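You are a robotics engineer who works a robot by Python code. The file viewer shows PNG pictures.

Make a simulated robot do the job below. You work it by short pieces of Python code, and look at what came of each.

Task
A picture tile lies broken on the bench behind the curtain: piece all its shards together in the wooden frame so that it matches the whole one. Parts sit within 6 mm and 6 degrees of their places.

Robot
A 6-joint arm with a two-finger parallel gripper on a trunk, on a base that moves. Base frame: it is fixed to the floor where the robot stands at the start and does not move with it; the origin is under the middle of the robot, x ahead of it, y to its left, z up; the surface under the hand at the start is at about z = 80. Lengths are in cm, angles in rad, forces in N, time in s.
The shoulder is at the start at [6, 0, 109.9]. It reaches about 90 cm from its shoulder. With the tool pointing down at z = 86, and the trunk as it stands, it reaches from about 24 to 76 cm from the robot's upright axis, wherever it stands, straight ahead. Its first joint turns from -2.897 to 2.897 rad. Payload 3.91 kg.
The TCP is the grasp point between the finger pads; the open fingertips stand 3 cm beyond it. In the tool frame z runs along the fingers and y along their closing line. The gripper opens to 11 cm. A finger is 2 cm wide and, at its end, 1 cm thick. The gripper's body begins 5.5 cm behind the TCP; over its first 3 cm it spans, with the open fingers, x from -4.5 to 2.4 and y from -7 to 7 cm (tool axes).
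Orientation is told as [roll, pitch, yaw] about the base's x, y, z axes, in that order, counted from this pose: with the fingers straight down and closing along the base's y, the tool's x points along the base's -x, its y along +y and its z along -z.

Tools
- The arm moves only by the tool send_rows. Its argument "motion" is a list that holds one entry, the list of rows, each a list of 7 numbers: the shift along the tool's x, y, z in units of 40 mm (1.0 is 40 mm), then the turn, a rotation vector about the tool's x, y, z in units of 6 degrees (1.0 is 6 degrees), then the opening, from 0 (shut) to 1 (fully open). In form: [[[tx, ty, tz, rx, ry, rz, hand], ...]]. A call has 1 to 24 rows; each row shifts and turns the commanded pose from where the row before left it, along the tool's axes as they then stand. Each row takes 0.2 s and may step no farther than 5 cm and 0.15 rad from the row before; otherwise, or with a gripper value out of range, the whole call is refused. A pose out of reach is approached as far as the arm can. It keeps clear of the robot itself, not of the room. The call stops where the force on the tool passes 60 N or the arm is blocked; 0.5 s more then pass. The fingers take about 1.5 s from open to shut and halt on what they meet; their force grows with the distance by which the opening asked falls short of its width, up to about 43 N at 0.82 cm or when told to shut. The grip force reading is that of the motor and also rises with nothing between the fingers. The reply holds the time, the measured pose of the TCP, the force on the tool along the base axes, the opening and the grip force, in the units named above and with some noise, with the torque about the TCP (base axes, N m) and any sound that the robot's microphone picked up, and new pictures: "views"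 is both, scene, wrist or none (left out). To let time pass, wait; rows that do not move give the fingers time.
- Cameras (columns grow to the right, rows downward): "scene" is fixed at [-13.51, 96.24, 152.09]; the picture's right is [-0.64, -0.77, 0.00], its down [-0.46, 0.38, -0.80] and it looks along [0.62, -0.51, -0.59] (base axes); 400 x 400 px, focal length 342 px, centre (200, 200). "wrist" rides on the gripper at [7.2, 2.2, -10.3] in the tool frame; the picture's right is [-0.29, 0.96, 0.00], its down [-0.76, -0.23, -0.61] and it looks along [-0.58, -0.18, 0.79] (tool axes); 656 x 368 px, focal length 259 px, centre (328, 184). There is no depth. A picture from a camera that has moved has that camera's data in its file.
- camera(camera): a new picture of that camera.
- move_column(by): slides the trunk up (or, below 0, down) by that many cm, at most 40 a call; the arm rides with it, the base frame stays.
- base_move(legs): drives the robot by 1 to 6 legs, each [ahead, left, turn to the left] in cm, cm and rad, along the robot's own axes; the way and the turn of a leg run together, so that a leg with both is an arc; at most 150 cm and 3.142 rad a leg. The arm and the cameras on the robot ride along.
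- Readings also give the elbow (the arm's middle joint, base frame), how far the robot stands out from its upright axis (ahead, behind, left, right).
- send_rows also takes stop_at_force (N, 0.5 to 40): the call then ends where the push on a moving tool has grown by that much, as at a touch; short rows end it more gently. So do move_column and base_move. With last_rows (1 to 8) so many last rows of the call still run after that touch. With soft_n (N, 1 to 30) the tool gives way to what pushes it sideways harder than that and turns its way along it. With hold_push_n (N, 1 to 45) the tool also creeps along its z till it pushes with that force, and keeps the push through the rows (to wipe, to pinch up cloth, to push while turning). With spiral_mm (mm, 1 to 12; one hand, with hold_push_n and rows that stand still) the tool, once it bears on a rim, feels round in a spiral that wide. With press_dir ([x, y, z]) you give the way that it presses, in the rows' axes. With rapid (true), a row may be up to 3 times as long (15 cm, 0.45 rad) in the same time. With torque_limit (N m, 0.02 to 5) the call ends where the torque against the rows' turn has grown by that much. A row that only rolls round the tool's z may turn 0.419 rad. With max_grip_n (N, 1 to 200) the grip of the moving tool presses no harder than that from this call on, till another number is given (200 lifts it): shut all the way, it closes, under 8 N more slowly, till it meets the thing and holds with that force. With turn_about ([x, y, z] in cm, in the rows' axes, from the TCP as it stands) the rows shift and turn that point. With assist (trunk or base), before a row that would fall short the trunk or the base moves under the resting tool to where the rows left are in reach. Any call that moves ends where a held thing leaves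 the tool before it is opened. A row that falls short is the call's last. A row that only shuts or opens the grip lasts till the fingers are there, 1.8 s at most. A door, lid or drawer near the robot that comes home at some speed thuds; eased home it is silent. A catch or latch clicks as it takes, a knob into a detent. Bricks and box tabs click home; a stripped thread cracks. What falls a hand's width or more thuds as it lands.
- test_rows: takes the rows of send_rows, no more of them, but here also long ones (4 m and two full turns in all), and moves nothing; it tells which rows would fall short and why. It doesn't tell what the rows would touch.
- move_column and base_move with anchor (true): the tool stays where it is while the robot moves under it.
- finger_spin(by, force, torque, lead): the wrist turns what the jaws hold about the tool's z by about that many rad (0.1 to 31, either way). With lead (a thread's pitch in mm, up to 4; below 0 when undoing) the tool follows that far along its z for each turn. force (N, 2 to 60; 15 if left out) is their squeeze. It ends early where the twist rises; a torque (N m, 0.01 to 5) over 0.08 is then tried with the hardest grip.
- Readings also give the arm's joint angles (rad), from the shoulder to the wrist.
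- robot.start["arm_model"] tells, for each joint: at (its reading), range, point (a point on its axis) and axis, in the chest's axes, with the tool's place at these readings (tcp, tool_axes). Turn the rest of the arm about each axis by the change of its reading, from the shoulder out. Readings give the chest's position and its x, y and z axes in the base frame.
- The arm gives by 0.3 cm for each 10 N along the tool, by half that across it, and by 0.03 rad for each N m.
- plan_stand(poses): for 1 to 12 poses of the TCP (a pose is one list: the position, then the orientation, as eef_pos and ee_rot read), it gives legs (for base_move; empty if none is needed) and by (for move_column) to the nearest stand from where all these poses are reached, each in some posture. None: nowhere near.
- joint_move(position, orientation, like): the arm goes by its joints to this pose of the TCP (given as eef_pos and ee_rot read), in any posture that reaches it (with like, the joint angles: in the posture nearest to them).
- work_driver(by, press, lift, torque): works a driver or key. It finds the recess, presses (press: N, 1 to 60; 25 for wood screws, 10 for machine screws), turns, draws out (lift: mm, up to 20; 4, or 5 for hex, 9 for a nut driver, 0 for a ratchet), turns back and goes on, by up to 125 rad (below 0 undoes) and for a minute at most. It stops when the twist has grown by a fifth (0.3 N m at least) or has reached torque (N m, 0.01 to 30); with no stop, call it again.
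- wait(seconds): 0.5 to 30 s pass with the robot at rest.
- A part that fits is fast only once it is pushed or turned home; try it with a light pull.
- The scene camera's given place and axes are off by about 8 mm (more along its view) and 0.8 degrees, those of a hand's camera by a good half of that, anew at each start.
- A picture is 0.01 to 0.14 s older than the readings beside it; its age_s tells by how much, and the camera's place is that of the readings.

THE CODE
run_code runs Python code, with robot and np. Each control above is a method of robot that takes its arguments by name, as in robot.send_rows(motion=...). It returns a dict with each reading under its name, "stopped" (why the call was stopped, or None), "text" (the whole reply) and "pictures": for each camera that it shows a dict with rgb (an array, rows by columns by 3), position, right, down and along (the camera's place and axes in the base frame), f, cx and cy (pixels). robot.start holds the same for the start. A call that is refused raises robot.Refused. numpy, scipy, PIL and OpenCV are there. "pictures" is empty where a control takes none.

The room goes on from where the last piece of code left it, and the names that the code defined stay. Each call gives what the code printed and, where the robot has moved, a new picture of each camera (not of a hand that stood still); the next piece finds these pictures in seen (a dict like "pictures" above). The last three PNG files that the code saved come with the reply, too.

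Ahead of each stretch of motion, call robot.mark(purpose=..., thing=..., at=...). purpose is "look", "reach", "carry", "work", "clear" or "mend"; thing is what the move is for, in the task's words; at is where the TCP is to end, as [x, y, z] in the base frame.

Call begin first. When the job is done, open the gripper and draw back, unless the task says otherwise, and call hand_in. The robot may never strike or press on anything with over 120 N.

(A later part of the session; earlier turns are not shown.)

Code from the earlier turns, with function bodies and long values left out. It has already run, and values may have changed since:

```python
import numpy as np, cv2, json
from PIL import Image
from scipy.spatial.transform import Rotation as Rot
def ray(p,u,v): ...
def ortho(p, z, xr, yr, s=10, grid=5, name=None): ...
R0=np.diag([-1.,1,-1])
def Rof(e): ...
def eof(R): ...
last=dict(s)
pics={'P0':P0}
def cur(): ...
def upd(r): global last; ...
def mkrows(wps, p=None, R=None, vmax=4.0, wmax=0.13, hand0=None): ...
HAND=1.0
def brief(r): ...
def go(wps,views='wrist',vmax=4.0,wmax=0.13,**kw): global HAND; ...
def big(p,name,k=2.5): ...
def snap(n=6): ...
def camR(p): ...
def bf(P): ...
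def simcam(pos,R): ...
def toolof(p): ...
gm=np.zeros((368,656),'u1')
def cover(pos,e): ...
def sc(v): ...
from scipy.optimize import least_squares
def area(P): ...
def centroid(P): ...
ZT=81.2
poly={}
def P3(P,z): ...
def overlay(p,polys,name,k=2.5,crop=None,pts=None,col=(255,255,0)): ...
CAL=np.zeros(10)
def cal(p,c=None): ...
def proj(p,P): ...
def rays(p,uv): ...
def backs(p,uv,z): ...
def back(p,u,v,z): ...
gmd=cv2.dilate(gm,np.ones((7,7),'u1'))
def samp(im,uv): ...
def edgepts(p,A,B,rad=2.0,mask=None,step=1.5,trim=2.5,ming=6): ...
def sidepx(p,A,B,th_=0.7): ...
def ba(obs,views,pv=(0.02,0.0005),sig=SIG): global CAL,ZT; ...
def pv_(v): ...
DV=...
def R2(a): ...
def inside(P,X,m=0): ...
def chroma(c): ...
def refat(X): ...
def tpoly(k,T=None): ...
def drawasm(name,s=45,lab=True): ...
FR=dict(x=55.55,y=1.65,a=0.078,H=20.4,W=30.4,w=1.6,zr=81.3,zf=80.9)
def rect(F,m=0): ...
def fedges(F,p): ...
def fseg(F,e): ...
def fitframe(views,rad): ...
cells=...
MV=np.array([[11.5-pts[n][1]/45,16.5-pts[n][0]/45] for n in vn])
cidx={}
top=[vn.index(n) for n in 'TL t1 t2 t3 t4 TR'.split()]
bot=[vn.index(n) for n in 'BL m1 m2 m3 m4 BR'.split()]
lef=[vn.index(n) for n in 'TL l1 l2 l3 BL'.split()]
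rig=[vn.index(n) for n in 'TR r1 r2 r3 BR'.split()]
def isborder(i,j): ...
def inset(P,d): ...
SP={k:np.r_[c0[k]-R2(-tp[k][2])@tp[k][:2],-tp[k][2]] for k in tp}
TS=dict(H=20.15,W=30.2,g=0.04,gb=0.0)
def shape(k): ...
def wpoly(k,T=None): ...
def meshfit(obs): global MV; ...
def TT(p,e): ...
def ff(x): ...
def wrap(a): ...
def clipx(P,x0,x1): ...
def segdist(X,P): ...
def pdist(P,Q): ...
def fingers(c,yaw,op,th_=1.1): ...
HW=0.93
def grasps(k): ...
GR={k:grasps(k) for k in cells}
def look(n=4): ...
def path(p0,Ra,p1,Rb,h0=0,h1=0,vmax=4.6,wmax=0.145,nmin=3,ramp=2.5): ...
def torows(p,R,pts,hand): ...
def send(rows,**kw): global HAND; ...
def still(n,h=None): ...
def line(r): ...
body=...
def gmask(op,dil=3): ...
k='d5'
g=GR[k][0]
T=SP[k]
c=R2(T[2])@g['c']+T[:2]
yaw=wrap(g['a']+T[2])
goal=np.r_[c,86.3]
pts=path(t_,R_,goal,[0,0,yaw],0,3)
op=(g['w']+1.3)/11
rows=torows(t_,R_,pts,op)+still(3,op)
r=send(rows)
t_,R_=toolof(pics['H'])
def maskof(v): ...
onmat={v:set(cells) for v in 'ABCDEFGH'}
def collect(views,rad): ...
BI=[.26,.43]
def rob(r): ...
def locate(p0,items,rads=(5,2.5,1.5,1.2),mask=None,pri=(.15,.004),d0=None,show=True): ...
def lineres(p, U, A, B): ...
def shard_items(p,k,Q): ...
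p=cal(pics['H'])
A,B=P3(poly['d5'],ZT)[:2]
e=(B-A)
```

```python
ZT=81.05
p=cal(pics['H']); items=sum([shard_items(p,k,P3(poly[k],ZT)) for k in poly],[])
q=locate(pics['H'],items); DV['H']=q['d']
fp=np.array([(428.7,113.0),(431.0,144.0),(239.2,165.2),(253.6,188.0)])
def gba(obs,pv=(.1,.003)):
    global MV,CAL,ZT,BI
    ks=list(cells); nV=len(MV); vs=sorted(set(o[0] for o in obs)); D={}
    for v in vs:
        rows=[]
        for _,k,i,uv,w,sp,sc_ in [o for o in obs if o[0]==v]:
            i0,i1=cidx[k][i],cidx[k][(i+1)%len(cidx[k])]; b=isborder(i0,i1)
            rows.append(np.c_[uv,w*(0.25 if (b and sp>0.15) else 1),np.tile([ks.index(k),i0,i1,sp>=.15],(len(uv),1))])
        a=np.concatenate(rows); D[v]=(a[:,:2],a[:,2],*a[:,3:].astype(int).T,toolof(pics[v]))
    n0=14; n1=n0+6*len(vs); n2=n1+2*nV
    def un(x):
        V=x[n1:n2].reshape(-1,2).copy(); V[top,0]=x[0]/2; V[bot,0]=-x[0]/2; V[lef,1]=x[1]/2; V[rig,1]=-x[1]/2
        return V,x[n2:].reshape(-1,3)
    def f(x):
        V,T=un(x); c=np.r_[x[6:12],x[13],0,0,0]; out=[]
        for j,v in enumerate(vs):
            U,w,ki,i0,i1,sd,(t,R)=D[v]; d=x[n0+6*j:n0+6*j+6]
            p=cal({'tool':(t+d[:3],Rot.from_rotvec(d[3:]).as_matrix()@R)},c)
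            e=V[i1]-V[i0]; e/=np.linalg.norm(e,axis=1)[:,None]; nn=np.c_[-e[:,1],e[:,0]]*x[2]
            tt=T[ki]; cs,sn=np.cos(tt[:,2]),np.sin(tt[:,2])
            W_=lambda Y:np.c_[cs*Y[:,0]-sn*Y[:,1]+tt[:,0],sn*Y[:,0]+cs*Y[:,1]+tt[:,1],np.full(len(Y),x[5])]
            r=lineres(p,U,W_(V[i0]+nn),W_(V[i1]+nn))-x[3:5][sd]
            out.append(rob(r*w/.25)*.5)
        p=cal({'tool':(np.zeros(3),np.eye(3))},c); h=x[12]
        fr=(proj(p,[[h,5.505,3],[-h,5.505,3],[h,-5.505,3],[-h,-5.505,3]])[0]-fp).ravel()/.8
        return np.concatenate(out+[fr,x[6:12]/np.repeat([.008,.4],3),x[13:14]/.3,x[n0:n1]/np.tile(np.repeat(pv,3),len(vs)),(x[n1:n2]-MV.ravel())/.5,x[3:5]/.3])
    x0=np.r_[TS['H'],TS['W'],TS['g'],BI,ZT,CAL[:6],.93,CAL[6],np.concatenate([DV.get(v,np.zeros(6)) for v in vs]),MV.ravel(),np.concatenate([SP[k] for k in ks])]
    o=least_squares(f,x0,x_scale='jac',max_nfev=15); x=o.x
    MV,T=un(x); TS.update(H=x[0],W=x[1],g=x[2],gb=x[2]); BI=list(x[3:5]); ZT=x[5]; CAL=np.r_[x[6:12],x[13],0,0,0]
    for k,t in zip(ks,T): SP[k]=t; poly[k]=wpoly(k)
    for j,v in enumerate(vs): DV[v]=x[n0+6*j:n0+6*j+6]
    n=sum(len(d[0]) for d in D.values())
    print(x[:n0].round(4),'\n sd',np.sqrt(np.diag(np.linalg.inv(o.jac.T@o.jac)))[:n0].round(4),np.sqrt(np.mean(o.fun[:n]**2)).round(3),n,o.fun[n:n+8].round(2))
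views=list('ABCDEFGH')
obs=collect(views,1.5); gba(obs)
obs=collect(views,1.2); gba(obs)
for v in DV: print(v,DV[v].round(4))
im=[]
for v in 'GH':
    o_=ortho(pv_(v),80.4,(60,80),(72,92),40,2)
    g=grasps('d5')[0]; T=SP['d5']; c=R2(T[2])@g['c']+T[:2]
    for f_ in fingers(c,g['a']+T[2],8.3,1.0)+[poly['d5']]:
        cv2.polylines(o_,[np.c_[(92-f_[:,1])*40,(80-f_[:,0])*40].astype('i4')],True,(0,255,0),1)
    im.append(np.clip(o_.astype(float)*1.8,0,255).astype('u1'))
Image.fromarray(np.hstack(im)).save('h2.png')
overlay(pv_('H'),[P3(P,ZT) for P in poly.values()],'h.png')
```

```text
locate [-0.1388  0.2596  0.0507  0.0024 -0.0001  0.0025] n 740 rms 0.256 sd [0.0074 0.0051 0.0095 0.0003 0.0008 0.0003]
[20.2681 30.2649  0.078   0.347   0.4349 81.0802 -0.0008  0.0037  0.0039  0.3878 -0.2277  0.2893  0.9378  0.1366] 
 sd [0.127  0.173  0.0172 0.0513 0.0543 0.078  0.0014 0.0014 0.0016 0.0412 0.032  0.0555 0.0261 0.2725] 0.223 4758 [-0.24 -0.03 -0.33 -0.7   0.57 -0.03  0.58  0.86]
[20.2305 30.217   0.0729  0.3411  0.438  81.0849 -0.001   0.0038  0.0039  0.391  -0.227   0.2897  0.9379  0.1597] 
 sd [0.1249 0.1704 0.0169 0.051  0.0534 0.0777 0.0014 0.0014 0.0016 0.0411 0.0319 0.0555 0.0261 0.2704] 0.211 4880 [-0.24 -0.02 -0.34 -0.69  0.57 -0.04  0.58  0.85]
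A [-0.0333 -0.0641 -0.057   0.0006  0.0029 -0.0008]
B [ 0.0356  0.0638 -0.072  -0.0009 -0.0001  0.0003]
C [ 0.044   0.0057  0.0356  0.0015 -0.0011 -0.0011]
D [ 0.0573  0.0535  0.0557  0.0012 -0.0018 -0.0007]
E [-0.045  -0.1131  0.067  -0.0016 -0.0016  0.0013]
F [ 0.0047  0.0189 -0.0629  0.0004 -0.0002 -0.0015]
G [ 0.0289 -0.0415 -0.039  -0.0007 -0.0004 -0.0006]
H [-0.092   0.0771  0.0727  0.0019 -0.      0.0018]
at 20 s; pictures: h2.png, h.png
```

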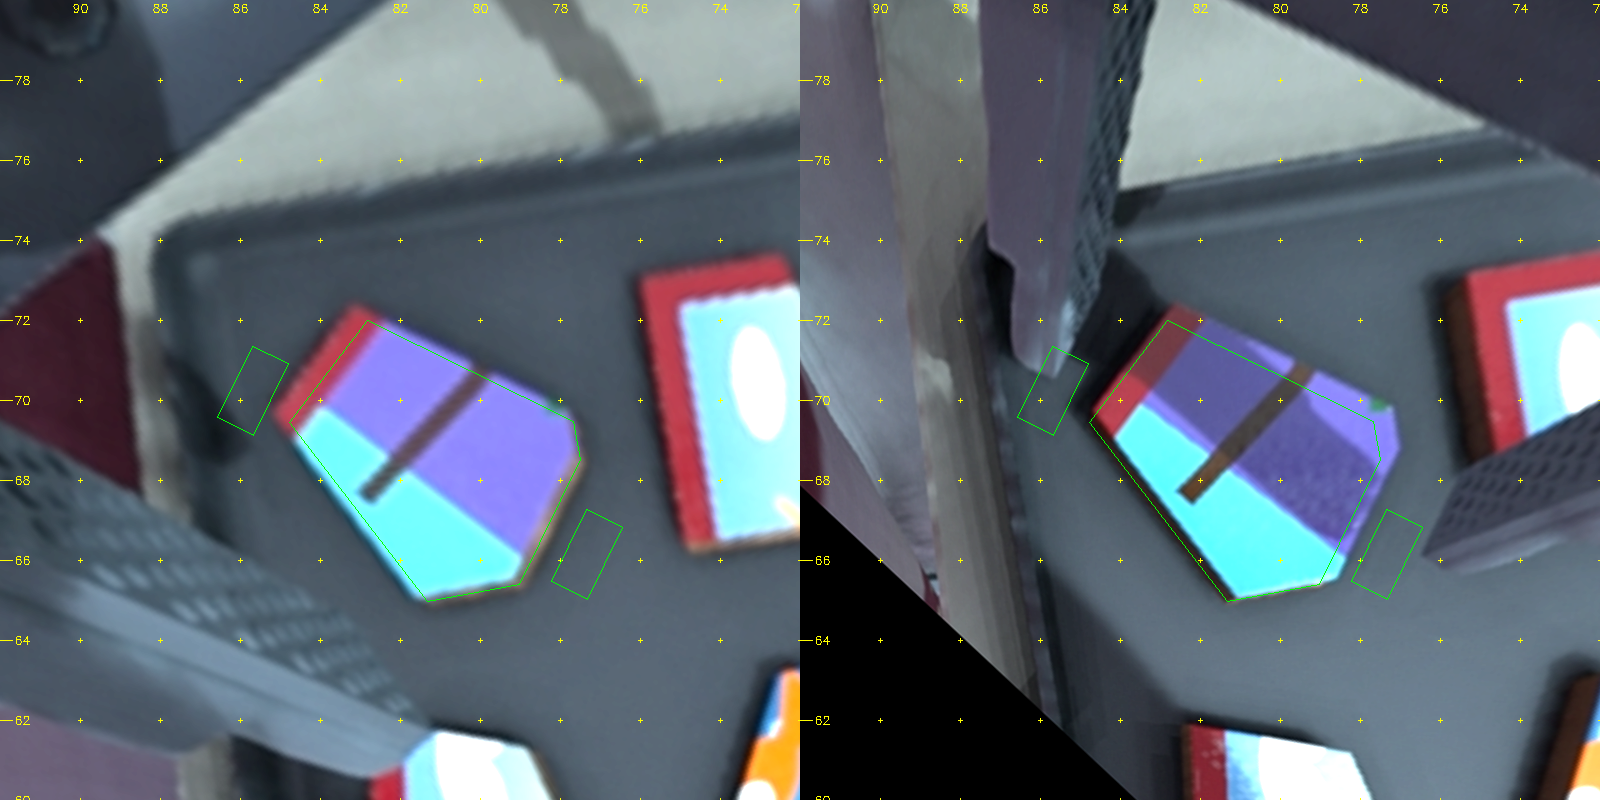

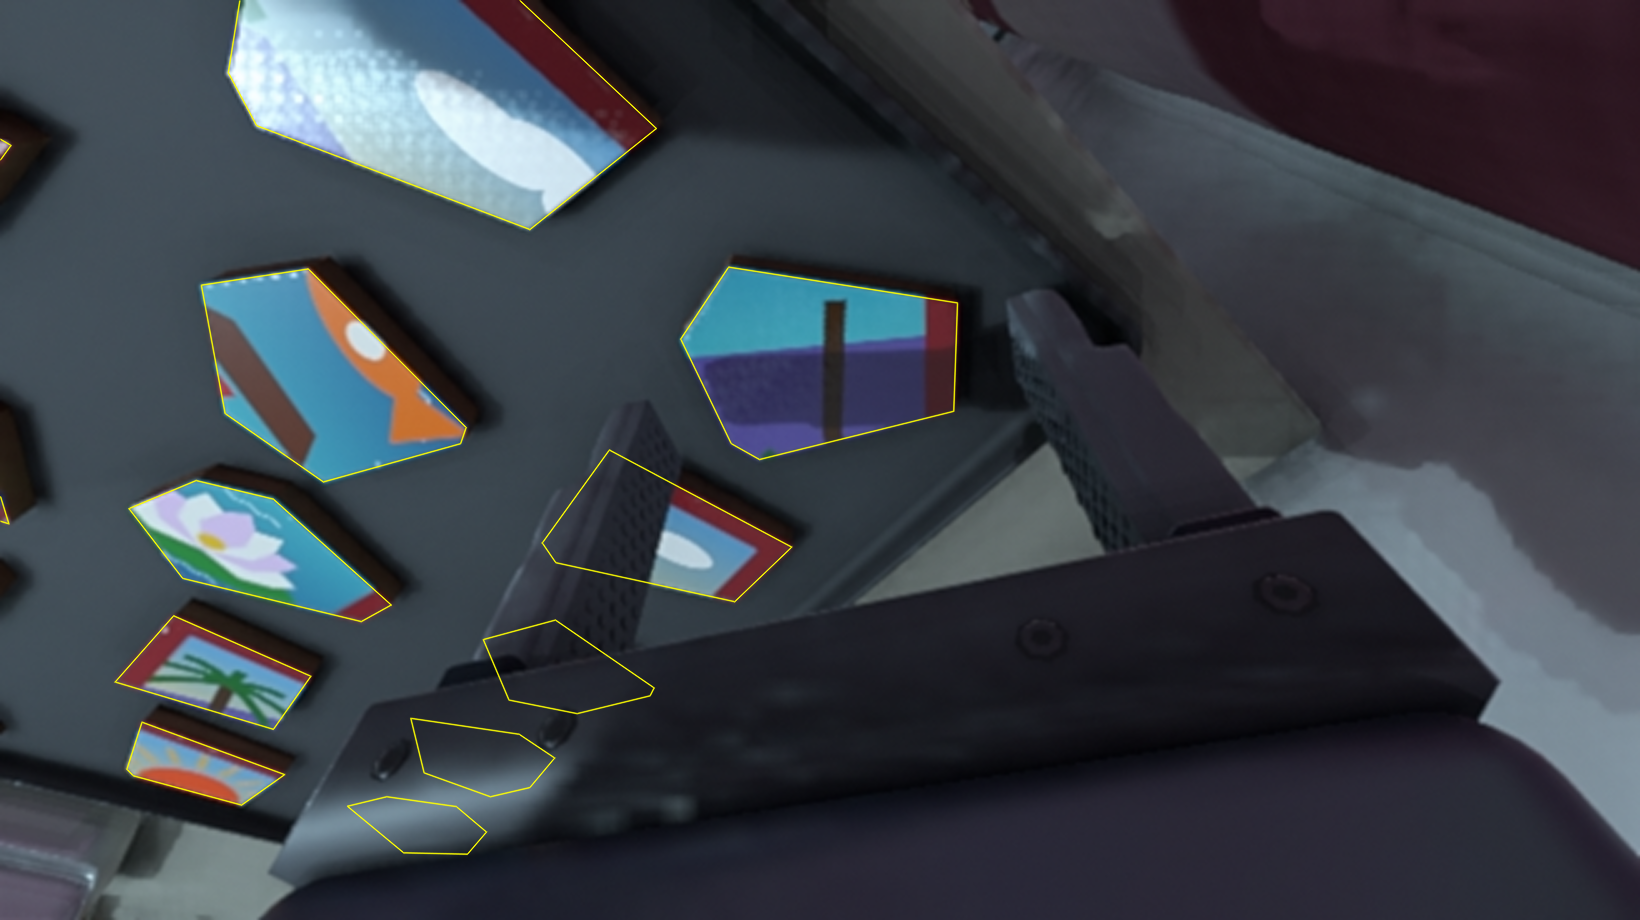

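```python
g=grasps('d5')[0]; T=SP['d5']; c=R2(T[2])@g['c']+T[:2]; yaw=wrap(g['a']+T[2]); print(g)
t_,R_=pv_('H')['tool']; op=(g['w']+0.85)/11
goal=np.r_[c,83.75]
robot.mark(purpose='reach',thing='shard',at=[float(c[0]),float(c[1]),83.3])
rows=torows(t_,R_,path(t_,R_,goal,[0,0,yaw],0,1.0,vmax=.9,ramp=1.5),op)
rows+=[[0,0,.07/4,0,0,0,op]]*12
print(len(rows))
r=send(rows,stop_at_force=2.5); print(r['text'])
pics['I']=look(); t_,R_=toolof(pics['I']); print(t_.round(2),eof(R_).round(4))
onmat['I']=set(cells)
p=cal(pics['I']); q=locate(pics['I'],sum([shard_items(p,k,P3(poly[k],ZT)) for k in poly],[])); DV['I']=q['d']
print(q['tool'][0].round(3),eof(q['tool'][1]).round(4),goal,yaw)
overlay(q,[P3(P,ZT) for P in poly.values()],'h.png')
```

```text
{'k': 'd5', 'cost': np.float64(0.49946055737055667), 'edge': 2, 'a': np.float64(0.19956018647405543), 's': np.float64(-0.4499999999999986), 'w': np.float64(6.946443518155204), 'c': array([ 1.41650797, 11.69371343]), 'mar': np.float64(0.6151314754314741), 'sl': 0, 'ov': np.float64(1.8599999999999999), 'vx': np.float64(-0.7648685245685245), 'clr': [(np.float64(1.65), 'd4'), (np.float64(4.02), 'c5')]}
17
t: 23.3
eef_pos: [68.29, 81.26, 83.31]
ee_rot: [-0.001, 0.005, -0.456]
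ft_force: [-0.6, -0.3, 0.3]
ft_torque: [0.02, -0.01, 0.02]
gripper_width: 7.82
grip_force: 0.0
joint angles: [-0.569, 1.56, 0.0, 0.199, 0.003, 1.384, 1.03]
elbow: [40.94, 63.54, 113.4]
joints allow a turn about the tool's z of: [1.92, -4.014]
trunk travel left (down, up): [-53.9, 5.1]
robot x, y, heading: [4.64, 43.66, 0.002]
stands out: [69.4, 29.6, 44.9, 29.6]
chest position: [4.68, 43.85, 109.91]
chest axes: [[1.0, 0.0061, -0.0011], [-0.0061, 1.0, -0.0014], [0.0011, 0.0014, 1.0]]
stopped in row 13: the force on the tool changed by as much as was asked; the commanded pose now lies on the row's line, as far along as the tool got
[68.39 81.34 83.32] [-0.0011  0.0038 -0.4534]
locate [-0.1452  0.0953  0.0288  0.     -0.001  -0.0002] n 802 rms 0.25 sd [0.0047 0.005  0.008  0.0002 0.0007 0.0003]
[68.243 81.432 83.344] [-0.0006  0.0029 -0.4536] [68.18555777 81.50556713 83.75      ] -0.4552004884259322
at 23 s; pictures: scene, wrist, h.png
```

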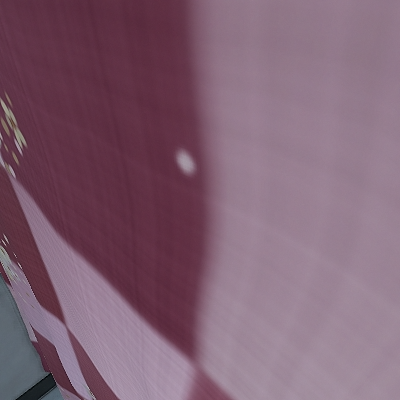

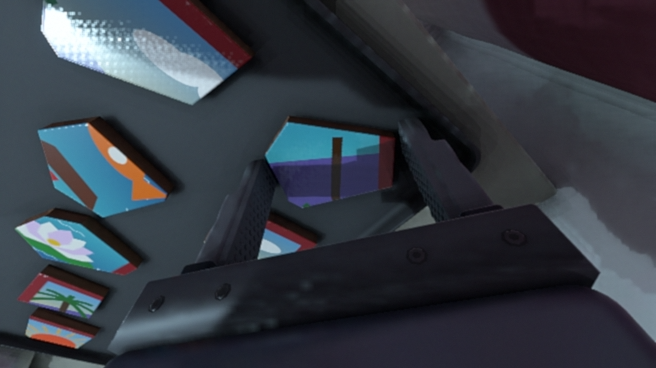

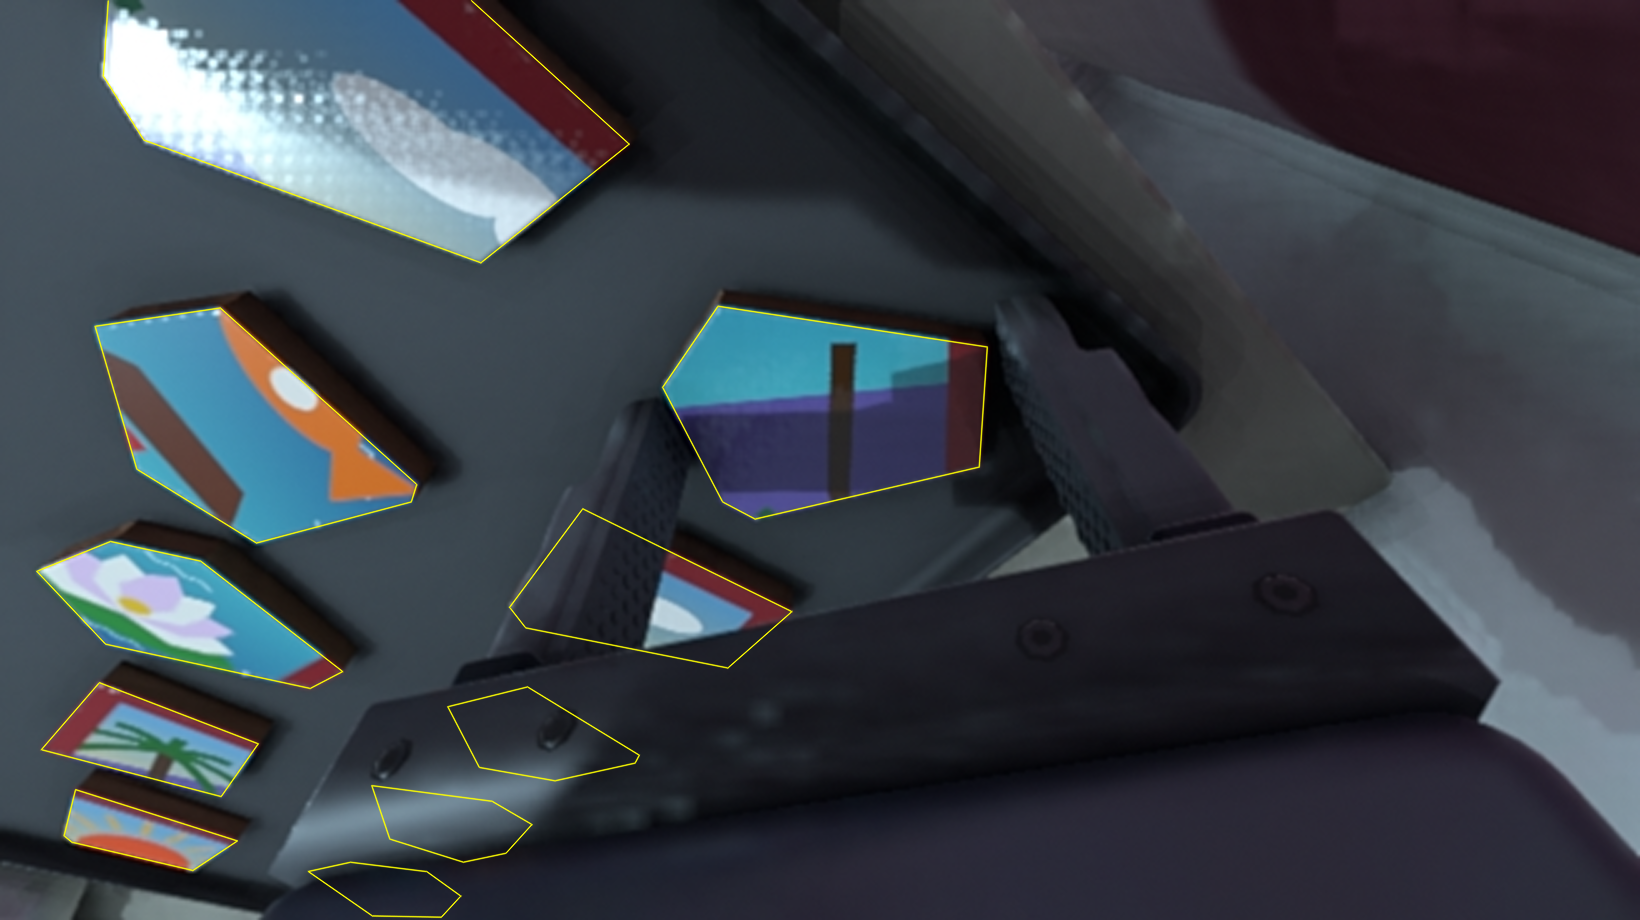

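```python
t_,R_=q['tool']; goal=np.r_[c,83.73]
rows=torows(t_,R_,[(goal,Rof([0,0,yaw]))],op)+still(1,op)+still(1,0)
robot.mark(purpose='reach',thing='shard',at=[float(x) for x in goal])
r=send(rows,max_grip_n=10); print(r['text'])
pics['J']=look(); t_,R_=toolof(pics['J']); print(t_.round(2),eof(R_).round(4))
onmat['J']=set(cells)-{'d5'}
p=cal(pics['J']); q=locate(pics['J'],sum([shard_items(p,k,P3(poly[k],ZT)) for k in onmat['J']],[])); DV['J']=q['d']
print(q['tool'][0].round(3),eof(q['tool'][1]).round(4),goal,yaw)
overlay(q,[P3(P,ZT) for P in poly.values()],'h.png',k=6,crop=(220,80,480,240))
```

```text
t: 24.6
eef_pos: [68.17, 81.53, 83.86]
ee_rot: [0.001, 0.005, -0.456]
ft_force: [0.0, 0.4, 0.2]
mean force: [0.0, -0.12, -0.09]
ft_torque: [0.01, 0.0, -0.01]
gripper_width: 6.92
grip_force: 11.1
joint angles: [-0.572, 1.55, 0.0, 0.209, 0.003, 1.382, 1.033]
elbow: [40.74, 63.64, 113.64]
joints allow a turn about the tool's z of: [1.92, -4.014]
trunk travel left (down, up): [-53.9, 5.1]
robot x, y, heading: [4.64, 43.66, 0.002]
stands out: [69.3, 29.6, 45.0, 29.6]
chest position: [4.69, 43.85, 109.91]
chest axes: [[1.0, 0.0061, -0.0012], [-0.0061, 1.0, -0.0014], [0.0012, 0.0014, 1.0]]
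[68.19 81.72 83.71] [ 0.0002  0.003  -0.454 ]
locate [-0.0361 -0.1332  0.029   0.001  -0.002  -0.    ] n 639 rms 0.226 sd [0.0062 0.0082 0.019  0.0004 0.0012 0.0003]
[68.152 81.588 83.737] [ 0.002   0.0016 -0.454 ] [68.18555777 81.50556713 83.73      ] -0.4552004884259322
at 25 s; pictures: scene, wrist, h.png
```

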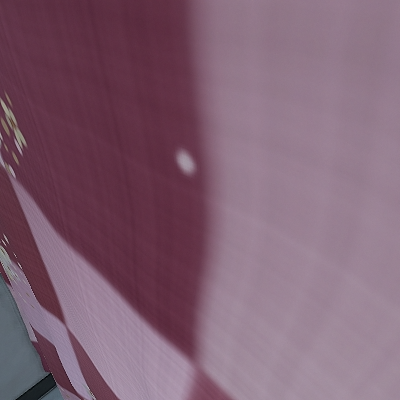

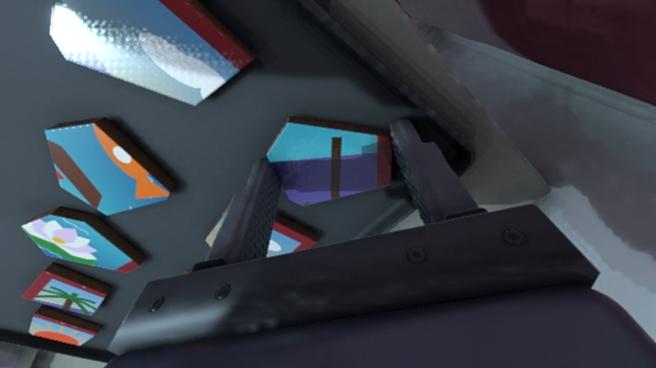

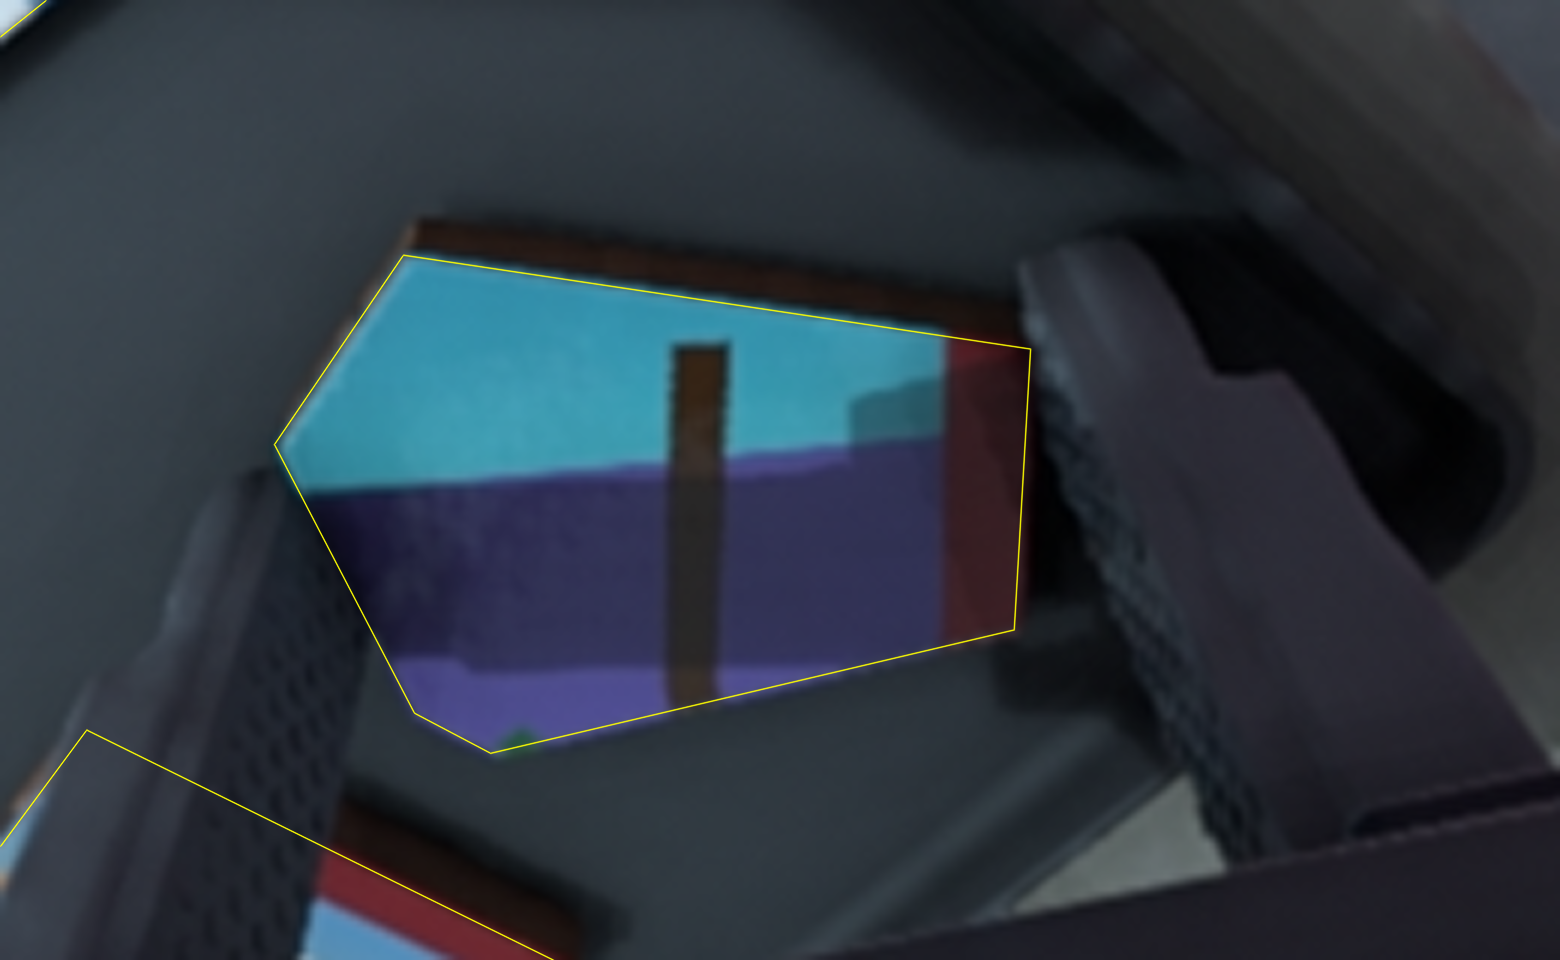

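```python
def look(n=4):
    p=snap(n); p.pop('all'); p['op']=last['gripper_width']; p['t']=last['t']; p['f4']=p['rgb'].astype('f4')
    t,R=toolof(p); t2,R2_=cur(); p['tool']=((t+t2)/2,R@Rot.from_rotvec(Rot.from_matrix(R.T@R2_).as_rotvec()/2).as_matrix()); return p
_toolof=toolof
def toolof(p): return p['tool'] if 'tool' in p else _toolof(p)
ID=(np.zeros(3),R0)
def heldQ(k,g,x):
    # shard top face in a frame where the tool sits at the origin with zero angles
    S=(shape(k)-g['c'])@R2(g['a'])@R2(g.get('flip',0))
    return Rot.from_euler('xyz',x[3:]).apply(P3(S,0))+x[:3]
def inhand(p0,k,g,x0=None,rads=(4,2,1.5,1.2),show=True):
    p=cal(dict(p0,tool=ID)); xp=np.array([0,0,-2.65,0,0,0.]); x=xp.copy() if x0 is None else x0.copy(); sg=np.array([.3,.2,.15,.03,.04,.05])
    m=gmask(p0['op']+.25,1)
    for rad in rads:
        U=[];E=[]
        for i,(A,B,w,b) in enumerate(shard_items(p,k,heldQ(k,g,x))):
            uv,gr=edgepts(p,A,B,rad,mask=m,step=1.5)
            if len(uv)>=3: U.append(uv); E.append(np.c_[np.tile([i,b],(len(uv),1)),w*np.clip(gr/35,.2,1)])
        U=np.concatenate(U); E=np.concatenate(E); i=E[:,0].astype(int)
        def f(x):
            Q=heldQ(k,g,x); r=lineres(p,U,Q[i],Q[(i+1)%len(Q)])-E[:,1]
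            return np.r_[rob(r*E[:,2]/(.25*max(1,rad/1.5)))*.35,(x-xp)/sg]
        o=least_squares(f,x,x_scale=sg); x=o.x
    if show: print('inhand',x.round(3),'n',len(U),'rms',np.sqrt(np.mean(o.fun[:-6]**2)).round(3),'sd',np.sqrt(np.diag(np.linalg.inv(o.jac.T@o.jac))).round(3))
    return x
xh=inhand(pics['J'],'d5',g)
t_,R_=q['tool']; goal=t_+[-.3,-.6,3.5]
robot.mark(purpose='carry',thing='shard',at=[56.0,13.6,85.0])
r=send(torows(t_,R_,path(t_,R_,goal,[0,0,yaw],2,0,vmax=2,ramp=1.5),0)+still(1,0),max_grip_n=10); line(r)
pics['K']=look(); xh=inhand(pics['K'],'d5',g)
overlay(cal(dict(pics['K'],tool=ID)),[heldQ('d5',g,xh)],'h.png',k=6,crop=(220,80,480,240))
```

```text
inhand [ 0.091 -0.021 -2.641 -0.006 -0.01  -0.   ] n 191 rms 0.153 sd [0.021 0.014 0.039 0.008 0.008 0.006]
t 25.8 None [67.92, 80.77, 87.34] [0.003, 0.005, -0.455] F [0.0, 0.2, -0.8] w 6.91 10.5 
inhand [ 0.115 -0.038 -2.695  0.005 -0.017  0.008] n 187 rms 0.209 sd [0.027 0.019 0.051 0.009 0.009 0.007]
at 26 s; pictures: scene, wrist, h.png
```

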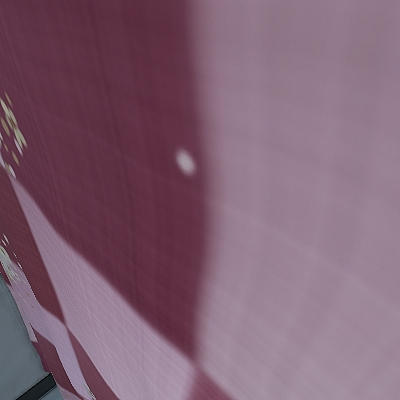

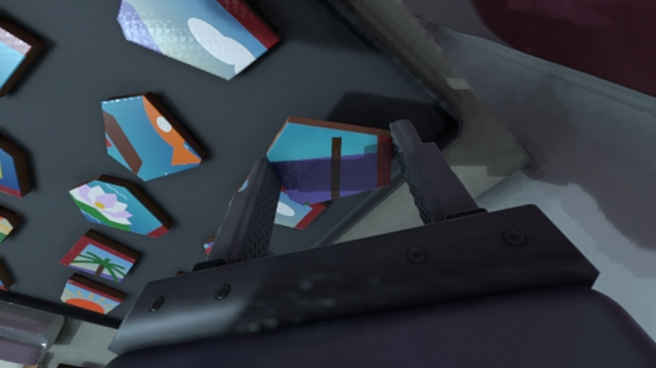

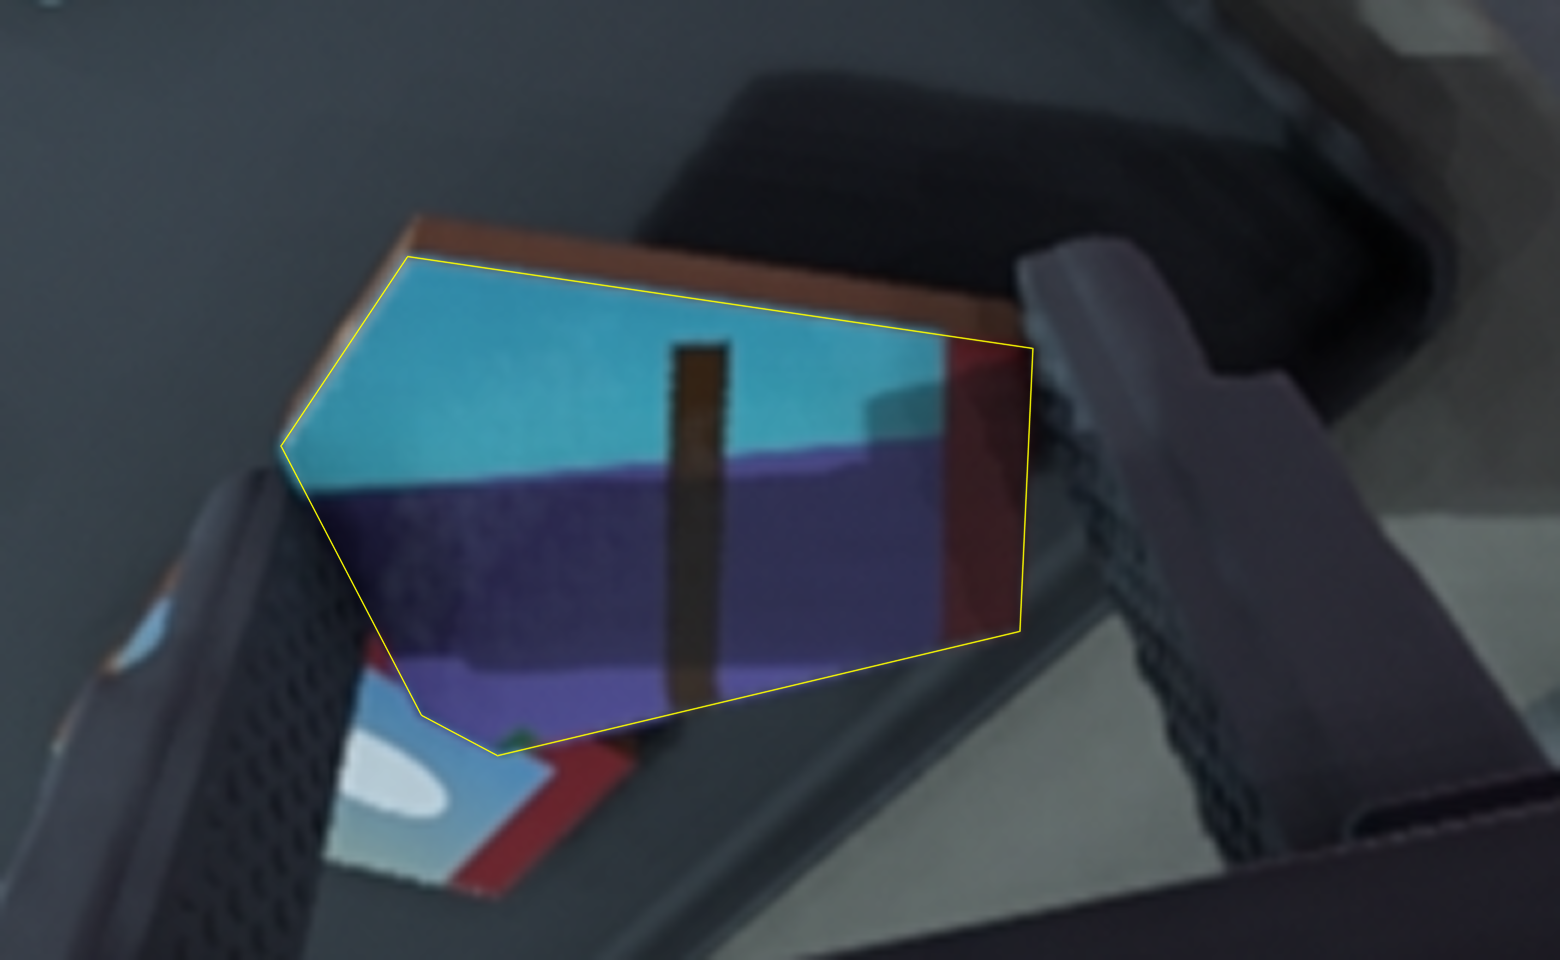

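```python
HELD=dict(k='d5',g=g,x=inhand(pics['J'],'d5',g),ref=pics['J'])
t_,R_=toolof(pics['K']); goal=np.array([50.,11,96]); yT=g['a']+FR['a']
rows=torows(t_,R_,path(t_,R_,goal,[0,0,yT],6,2),0)+still(3,0); print(len(rows),robot.test_rows(motion=[rows[:24]])['text'])
robot.mark(purpose='carry',thing='shard',at=[56.0,13.6,84.5])
r=send(rows,max_grip_n=10); line(r)
pics['L']=look(6); print(toolof(pics['L'])[0],eof(toolof(pics['L'])[1]))
overlay(cal(pics['L']),[P3(rect(FR),FR['zr']),P3(rect(FR,FR['w']),FR['zr'])],'h.png')
```

```text
inhand [ 0.091 -0.021 -2.641 -0.006 -0.01  -0.   ] n 191 rms 0.153 sd [0.021 0.014 0.039 0.008 0.008 0.006]
22 every row is in reach
t 30.9 None [49.53, 10.97, 96.23] [-0.008, 0.001, 0.277] F [-0.15, -0.02, -0.62] w 6.91 10.7 
[49.60089718 11.04483329 96.27773753] [-0.00875856  0.00020924  0.27880224]
at 31 s; pictures: scene, wrist, h.png
```

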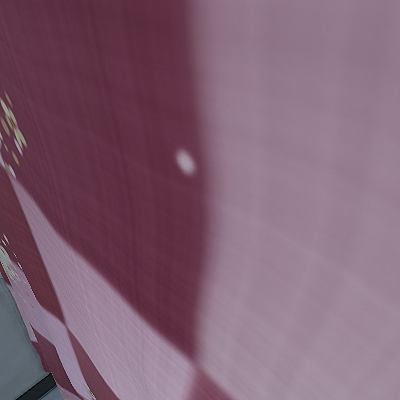

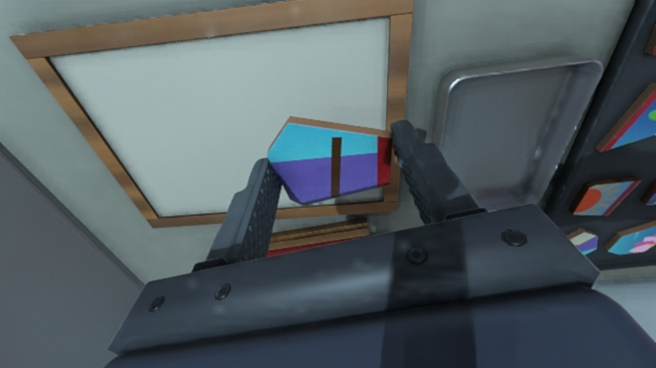

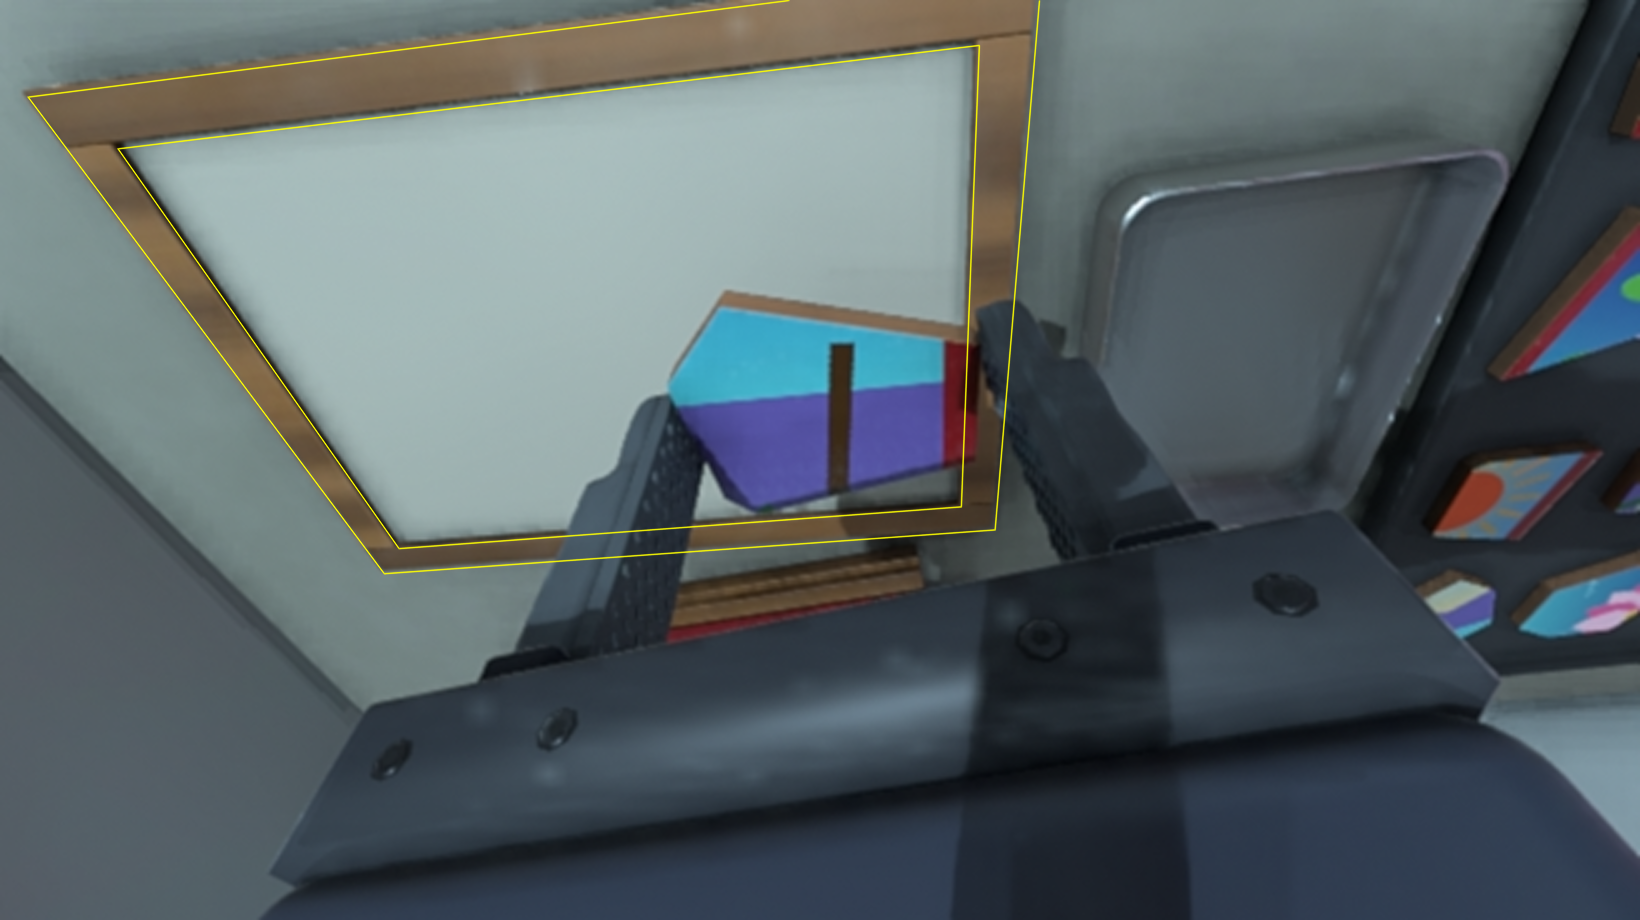

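```python
def heldmask(p0,dil=4,H_=None):
    H_=H_ or HELD; p=cal(dict(p0,tool=ID)); Q=heldQ(H_['k'],H_['g'],H_['x']); m=np.zeros((368,656),'u1')
    cv2.fillConvexPoly(m,cv2.convexHull(proj(p,np.r_[Q,Q-[0,0,.8]])[0].round().astype('i4')),1)
    return cv2.dilate(m,np.ones((2*dil+1,)*2,'u1'))
pics['L']['mask']=gmask(6.91)|heldmask(pics['L'])
onmat['L']=set(cells)-{'d5'}; onmat['P0']=set()
a=cv2.resize(pics['L']['rgb'][0:110,0:140],None,fx=6,fy=6,interpolation=cv2.INTER_CUBIC)
b=cv2.resize(pics['L']['rgb'][0:110,300:440],None,fx=6,fy=6,interpolation=cv2.INTER_CUBIC)
c_=cv2.resize(pics['L']['rgb'][160:240,100:240],None,fx=6,fy=6,interpolation=cv2.INTER_CUBIC)
d_=cv2.resize(pics['L']['rgb'][160:240,300:440],None,fx=6,fy=6,interpolation=cv2.INTER_CUBIC)
Image.fromarray(np.vstack([np.hstack([a,b]),np.hstack([c_,d_])])).save('fr2.png')
p=cal(pics['L']); q=locate(pics['L'],sum([shard_items(p,k,P3(poly[k],ZT)) for k in onmat['L']],[]),mask=pics['L']['mask']); DV['L']=q['d']
def fitframe(views,rad,pri=.08):
    ob=[]
    for v in views:
        p=pv_(v)
        for e in fedges(FR,p):
            uv,g_=edgepts(p,*fseg(FR,e),rad,step=3,ming=12,mask=maskof(v))
            if len(uv)>3: ob.append((v,e,uv,np.clip(g_/50,.2,1)))
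    ks=list(FR); vs=[v for v in views]; base={v:pv_(v)['tool'] for v in vs}
    def f(x):
        F=dict(zip(ks,x)); out=[]; cams={}
        for j,v in enumerate(vs):
            d=x[len(ks)+6*j:][:6]; cams[v]=cal({'tool':(base[v][0]+d[:3],Rot.from_rotvec(d[3:]).as_matrix()@base[v][1])})
        for v,e,uv,w in ob:
            A,B=fseg(F,e); r=lineres(cams[v],uv,A[None],B[None])-(.3 if e[0]=='in' else -.1)
            out.append(rob(r*w/.3)*.4)
        return np.concatenate(out+[x[len(ks):]/np.tile([pri]*3+[.0015]*3,len(vs))])
    o=least_squares(f,np.r_[[FR[k] for k in ks],np.zeros(6*len(vs))],x_scale='jac')
    FR.update(zip(ks,o.x)); print({k:round(float(v),3) for k,v in FR.items()},np.sqrt(np.diag(np.linalg.inv(o.jac.T@o.jac)))[:8].round(3))
    return {v:o.x[len(ks)+6*j:][:6] for j,v in enumerate(vs)}
for rad in (3,2,1.5): dd=fitframe(['P0','A','B','C','D','L'],rad)
for v in dd: print(v,dd[v].round(3))
```

```text
locate [ 0.0564  0.0419 -0.0483  0.001  -0.0018  0.0005] n 205 rms 0.211 sd [0.0737 0.0887 0.1016 0.002  0.002  0.0018]
{'x': 55.298, 'y': 1.686, 'a': 0.085, 'H': 19.972, 'W': 30.108, 'w': 1.854, 'zr': 81.329, 'zf': 81.01} [0.056 0.052 0.001 0.046 0.067 0.034 0.079 0.082]
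{'x': 55.304, 'y': 1.681, 'a': 0.085, 'H': 19.968, 'W': 30.084, 'w': 1.866, 'zr': 81.305, 'zf': 80.996} [0.056 0.052 0.001 0.046 0.066 0.033 0.078 0.082]
{'x': 55.307, 'y': 1.677, 'a': 0.085, 'H': 19.969, 'W': 30.079, 'w': 1.87, 'zr': 81.297, 'zf': 80.991} [0.057 0.052 0.001 0.046 0.066 0.034 0.078 0.082]
P0 [ 0.05   0.037  0.09   0.001 -0.001  0.001]
A [-0.067 -0.008 -0.052  0.001  0.001 -0.001]
B [-0.01   0.012 -0.014  0.     0.    -0.   ]
C [ 0.013  0.008  0.01  -0.    -0.     0.   ]
D [ 0.01   0.001 -0.012  0.001  0.    -0.   ]
L [ 0.004 -0.05  -0.022 -0.    -0.001  0.001]
at 31 s; pictures: fr2.png
```

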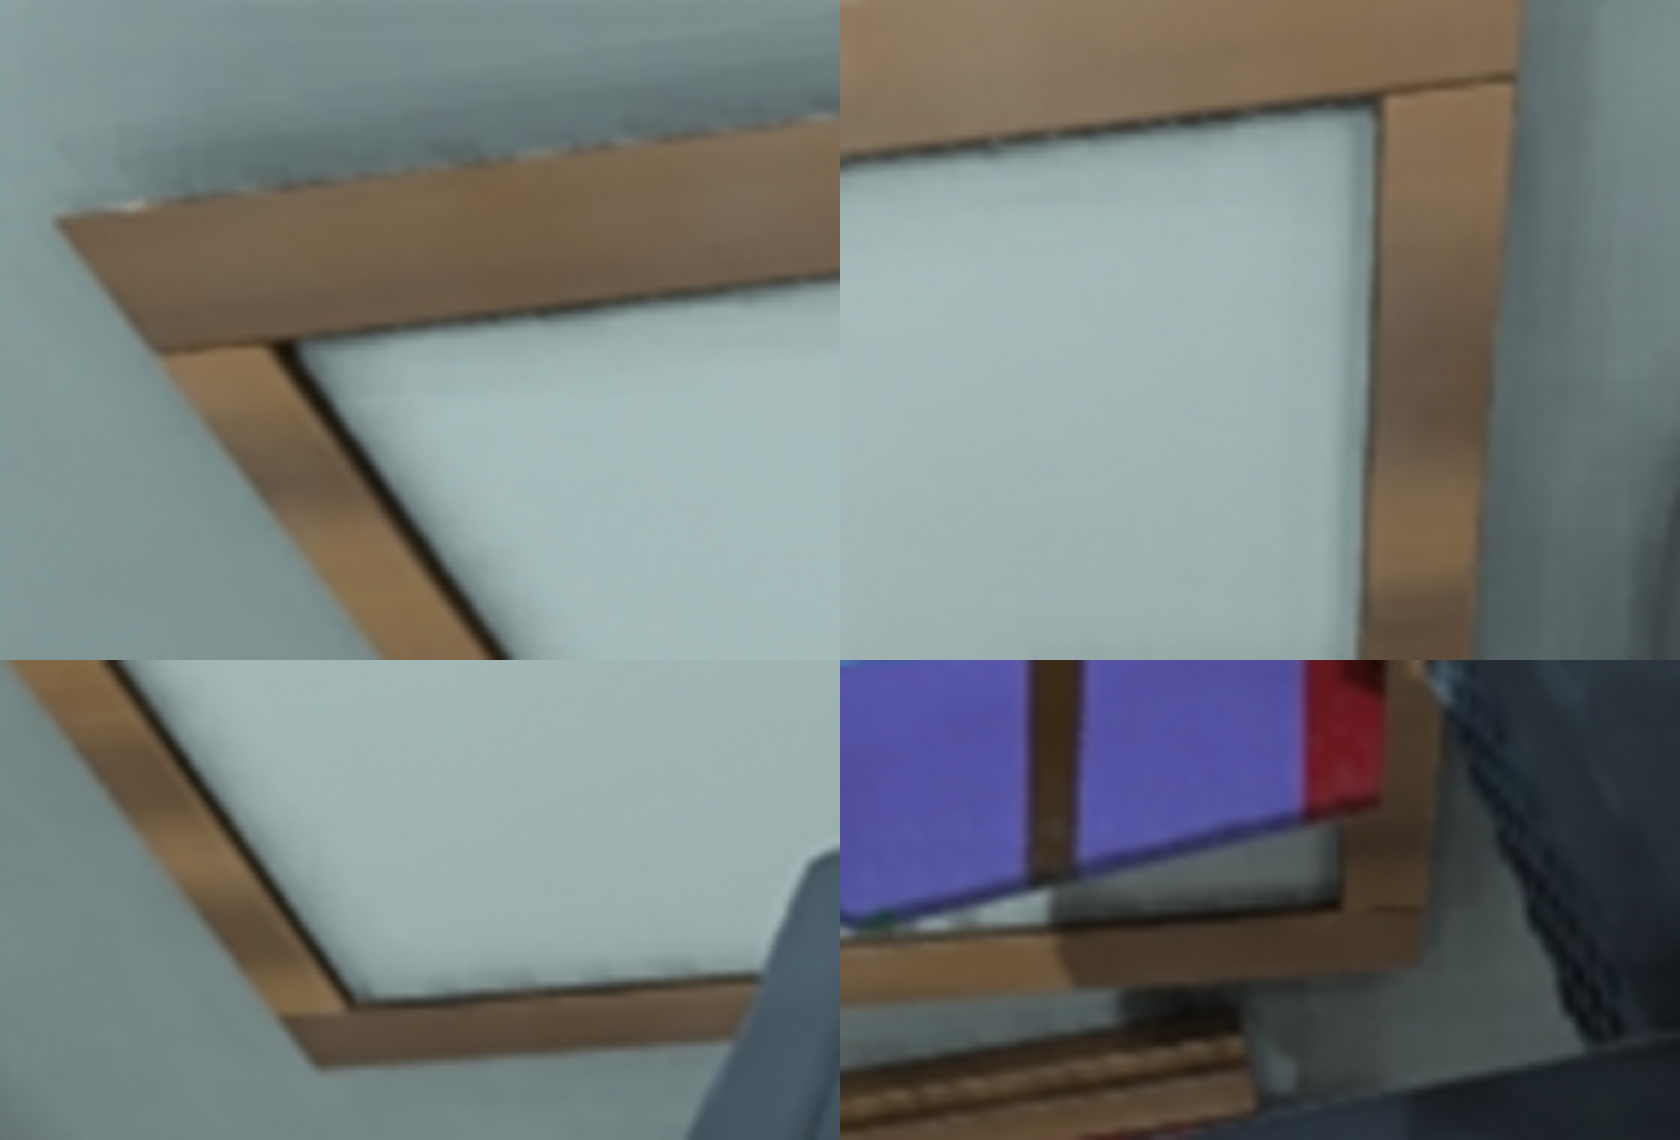

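```python
try:
    import matplotlib; matplotlib.use('Agg'); import matplotlib.pyplot as plt; HAVE=True
except Exception as e: HAVE=False; print(e)
def rimprof(p,m,i,t0,t1,z,F=FR):
    I=rect(F); A,B=I[i],I[(i+1)%4]; e=(B-A)/np.linalg.norm(B-A); no=np.array([e[1],-e[0]])
    o=np.arange(-1.0,2.6,.02); t=np.linspace(t0,t1,60)
    X=A+(B-A)*t[:,None,None]+o[None,:,None]*no; uv,_=proj(p,np.concatenate([X,np.full(X.shape[:2]+(1,),z)],-1))
    ok=(uv.min((1,2))>2)&(uv[...,0].max(1)<653)&(uv[...,1].max(1)<365); uv=uv[ok]
    uv=uv[~m[uv[...,1].astype(int),uv[...,0].astype(int)].any(1)]
    if not len(uv): return None
    mid=(A+(B-A)*(t0+t1)/2); tan=((mid-p['position'][:2])@no)/(p['position'][2]-z)
    return o,samp(p['f4'],uv).mean(0),tan,np.linalg.norm(uv[0,50]-uv[0,45])*10
def plotprofs(L,name):
    im=np.full((300*((len(L)+1)//2),1500,3),255,'u1')
    for j,(nm,pr) in enumerate(L):
        if pr is None: continue
        o,c,tan,sc_=pr; x0=750*(j%2)+10; y0=300*(j//2)+280
        for xx in np.arange(-1,2.61,.2):
            X=int(x0+(xx+1)*200); cv2.line(im,(X,y0),(X,y0-255),(200,200,200) if abs(xx)>.01 else (0,0,0),1); cv2.putText(im,'%.1f'%xx,(X-12,y0+14),0,.35,(0,0,0),1)
        for ch,col in enumerate([(255,0,0),(0,160,0),(0,0,255)]):
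            cv2.polylines(im,[np.c_[x0+(o+1)*200,y0-c[:,ch]*1.3].astype('i4')],False,col,1,cv2.LINE_AA)
        cv2.putText(im,'%s tan %.2f px/cm %.1f'%(nm,tan,sc_),(x0+300,y0-240),0,.6,(0,0,0),1)
    Image.fromarray(im).save(name)
DV['L']=DV['L']+dd['L']; p=pv_('L'); m=pics['L']['mask']
plotprofs([('far',rimprof(p,m,0,.03,.3,FR['zr'])),('left',rimprof(p,m,1,.6,.93,FR['zr'])),('near',rimprof(p,m,2,.5,.95,FR['zr'])),('right',rimprof(p,m,3,.07,.5,FR['zr'])),('nearP0',rimprof(pv_('P0'),gmd,2,.5,.95,FR['zr'])),('leftD',rimprof(pv_('D'),gmd,1,.1,.9,FR['zr']))],'prof.png')
```

```text
No module named 'matplotlib'
at 31 s; pictures: prof.png
```

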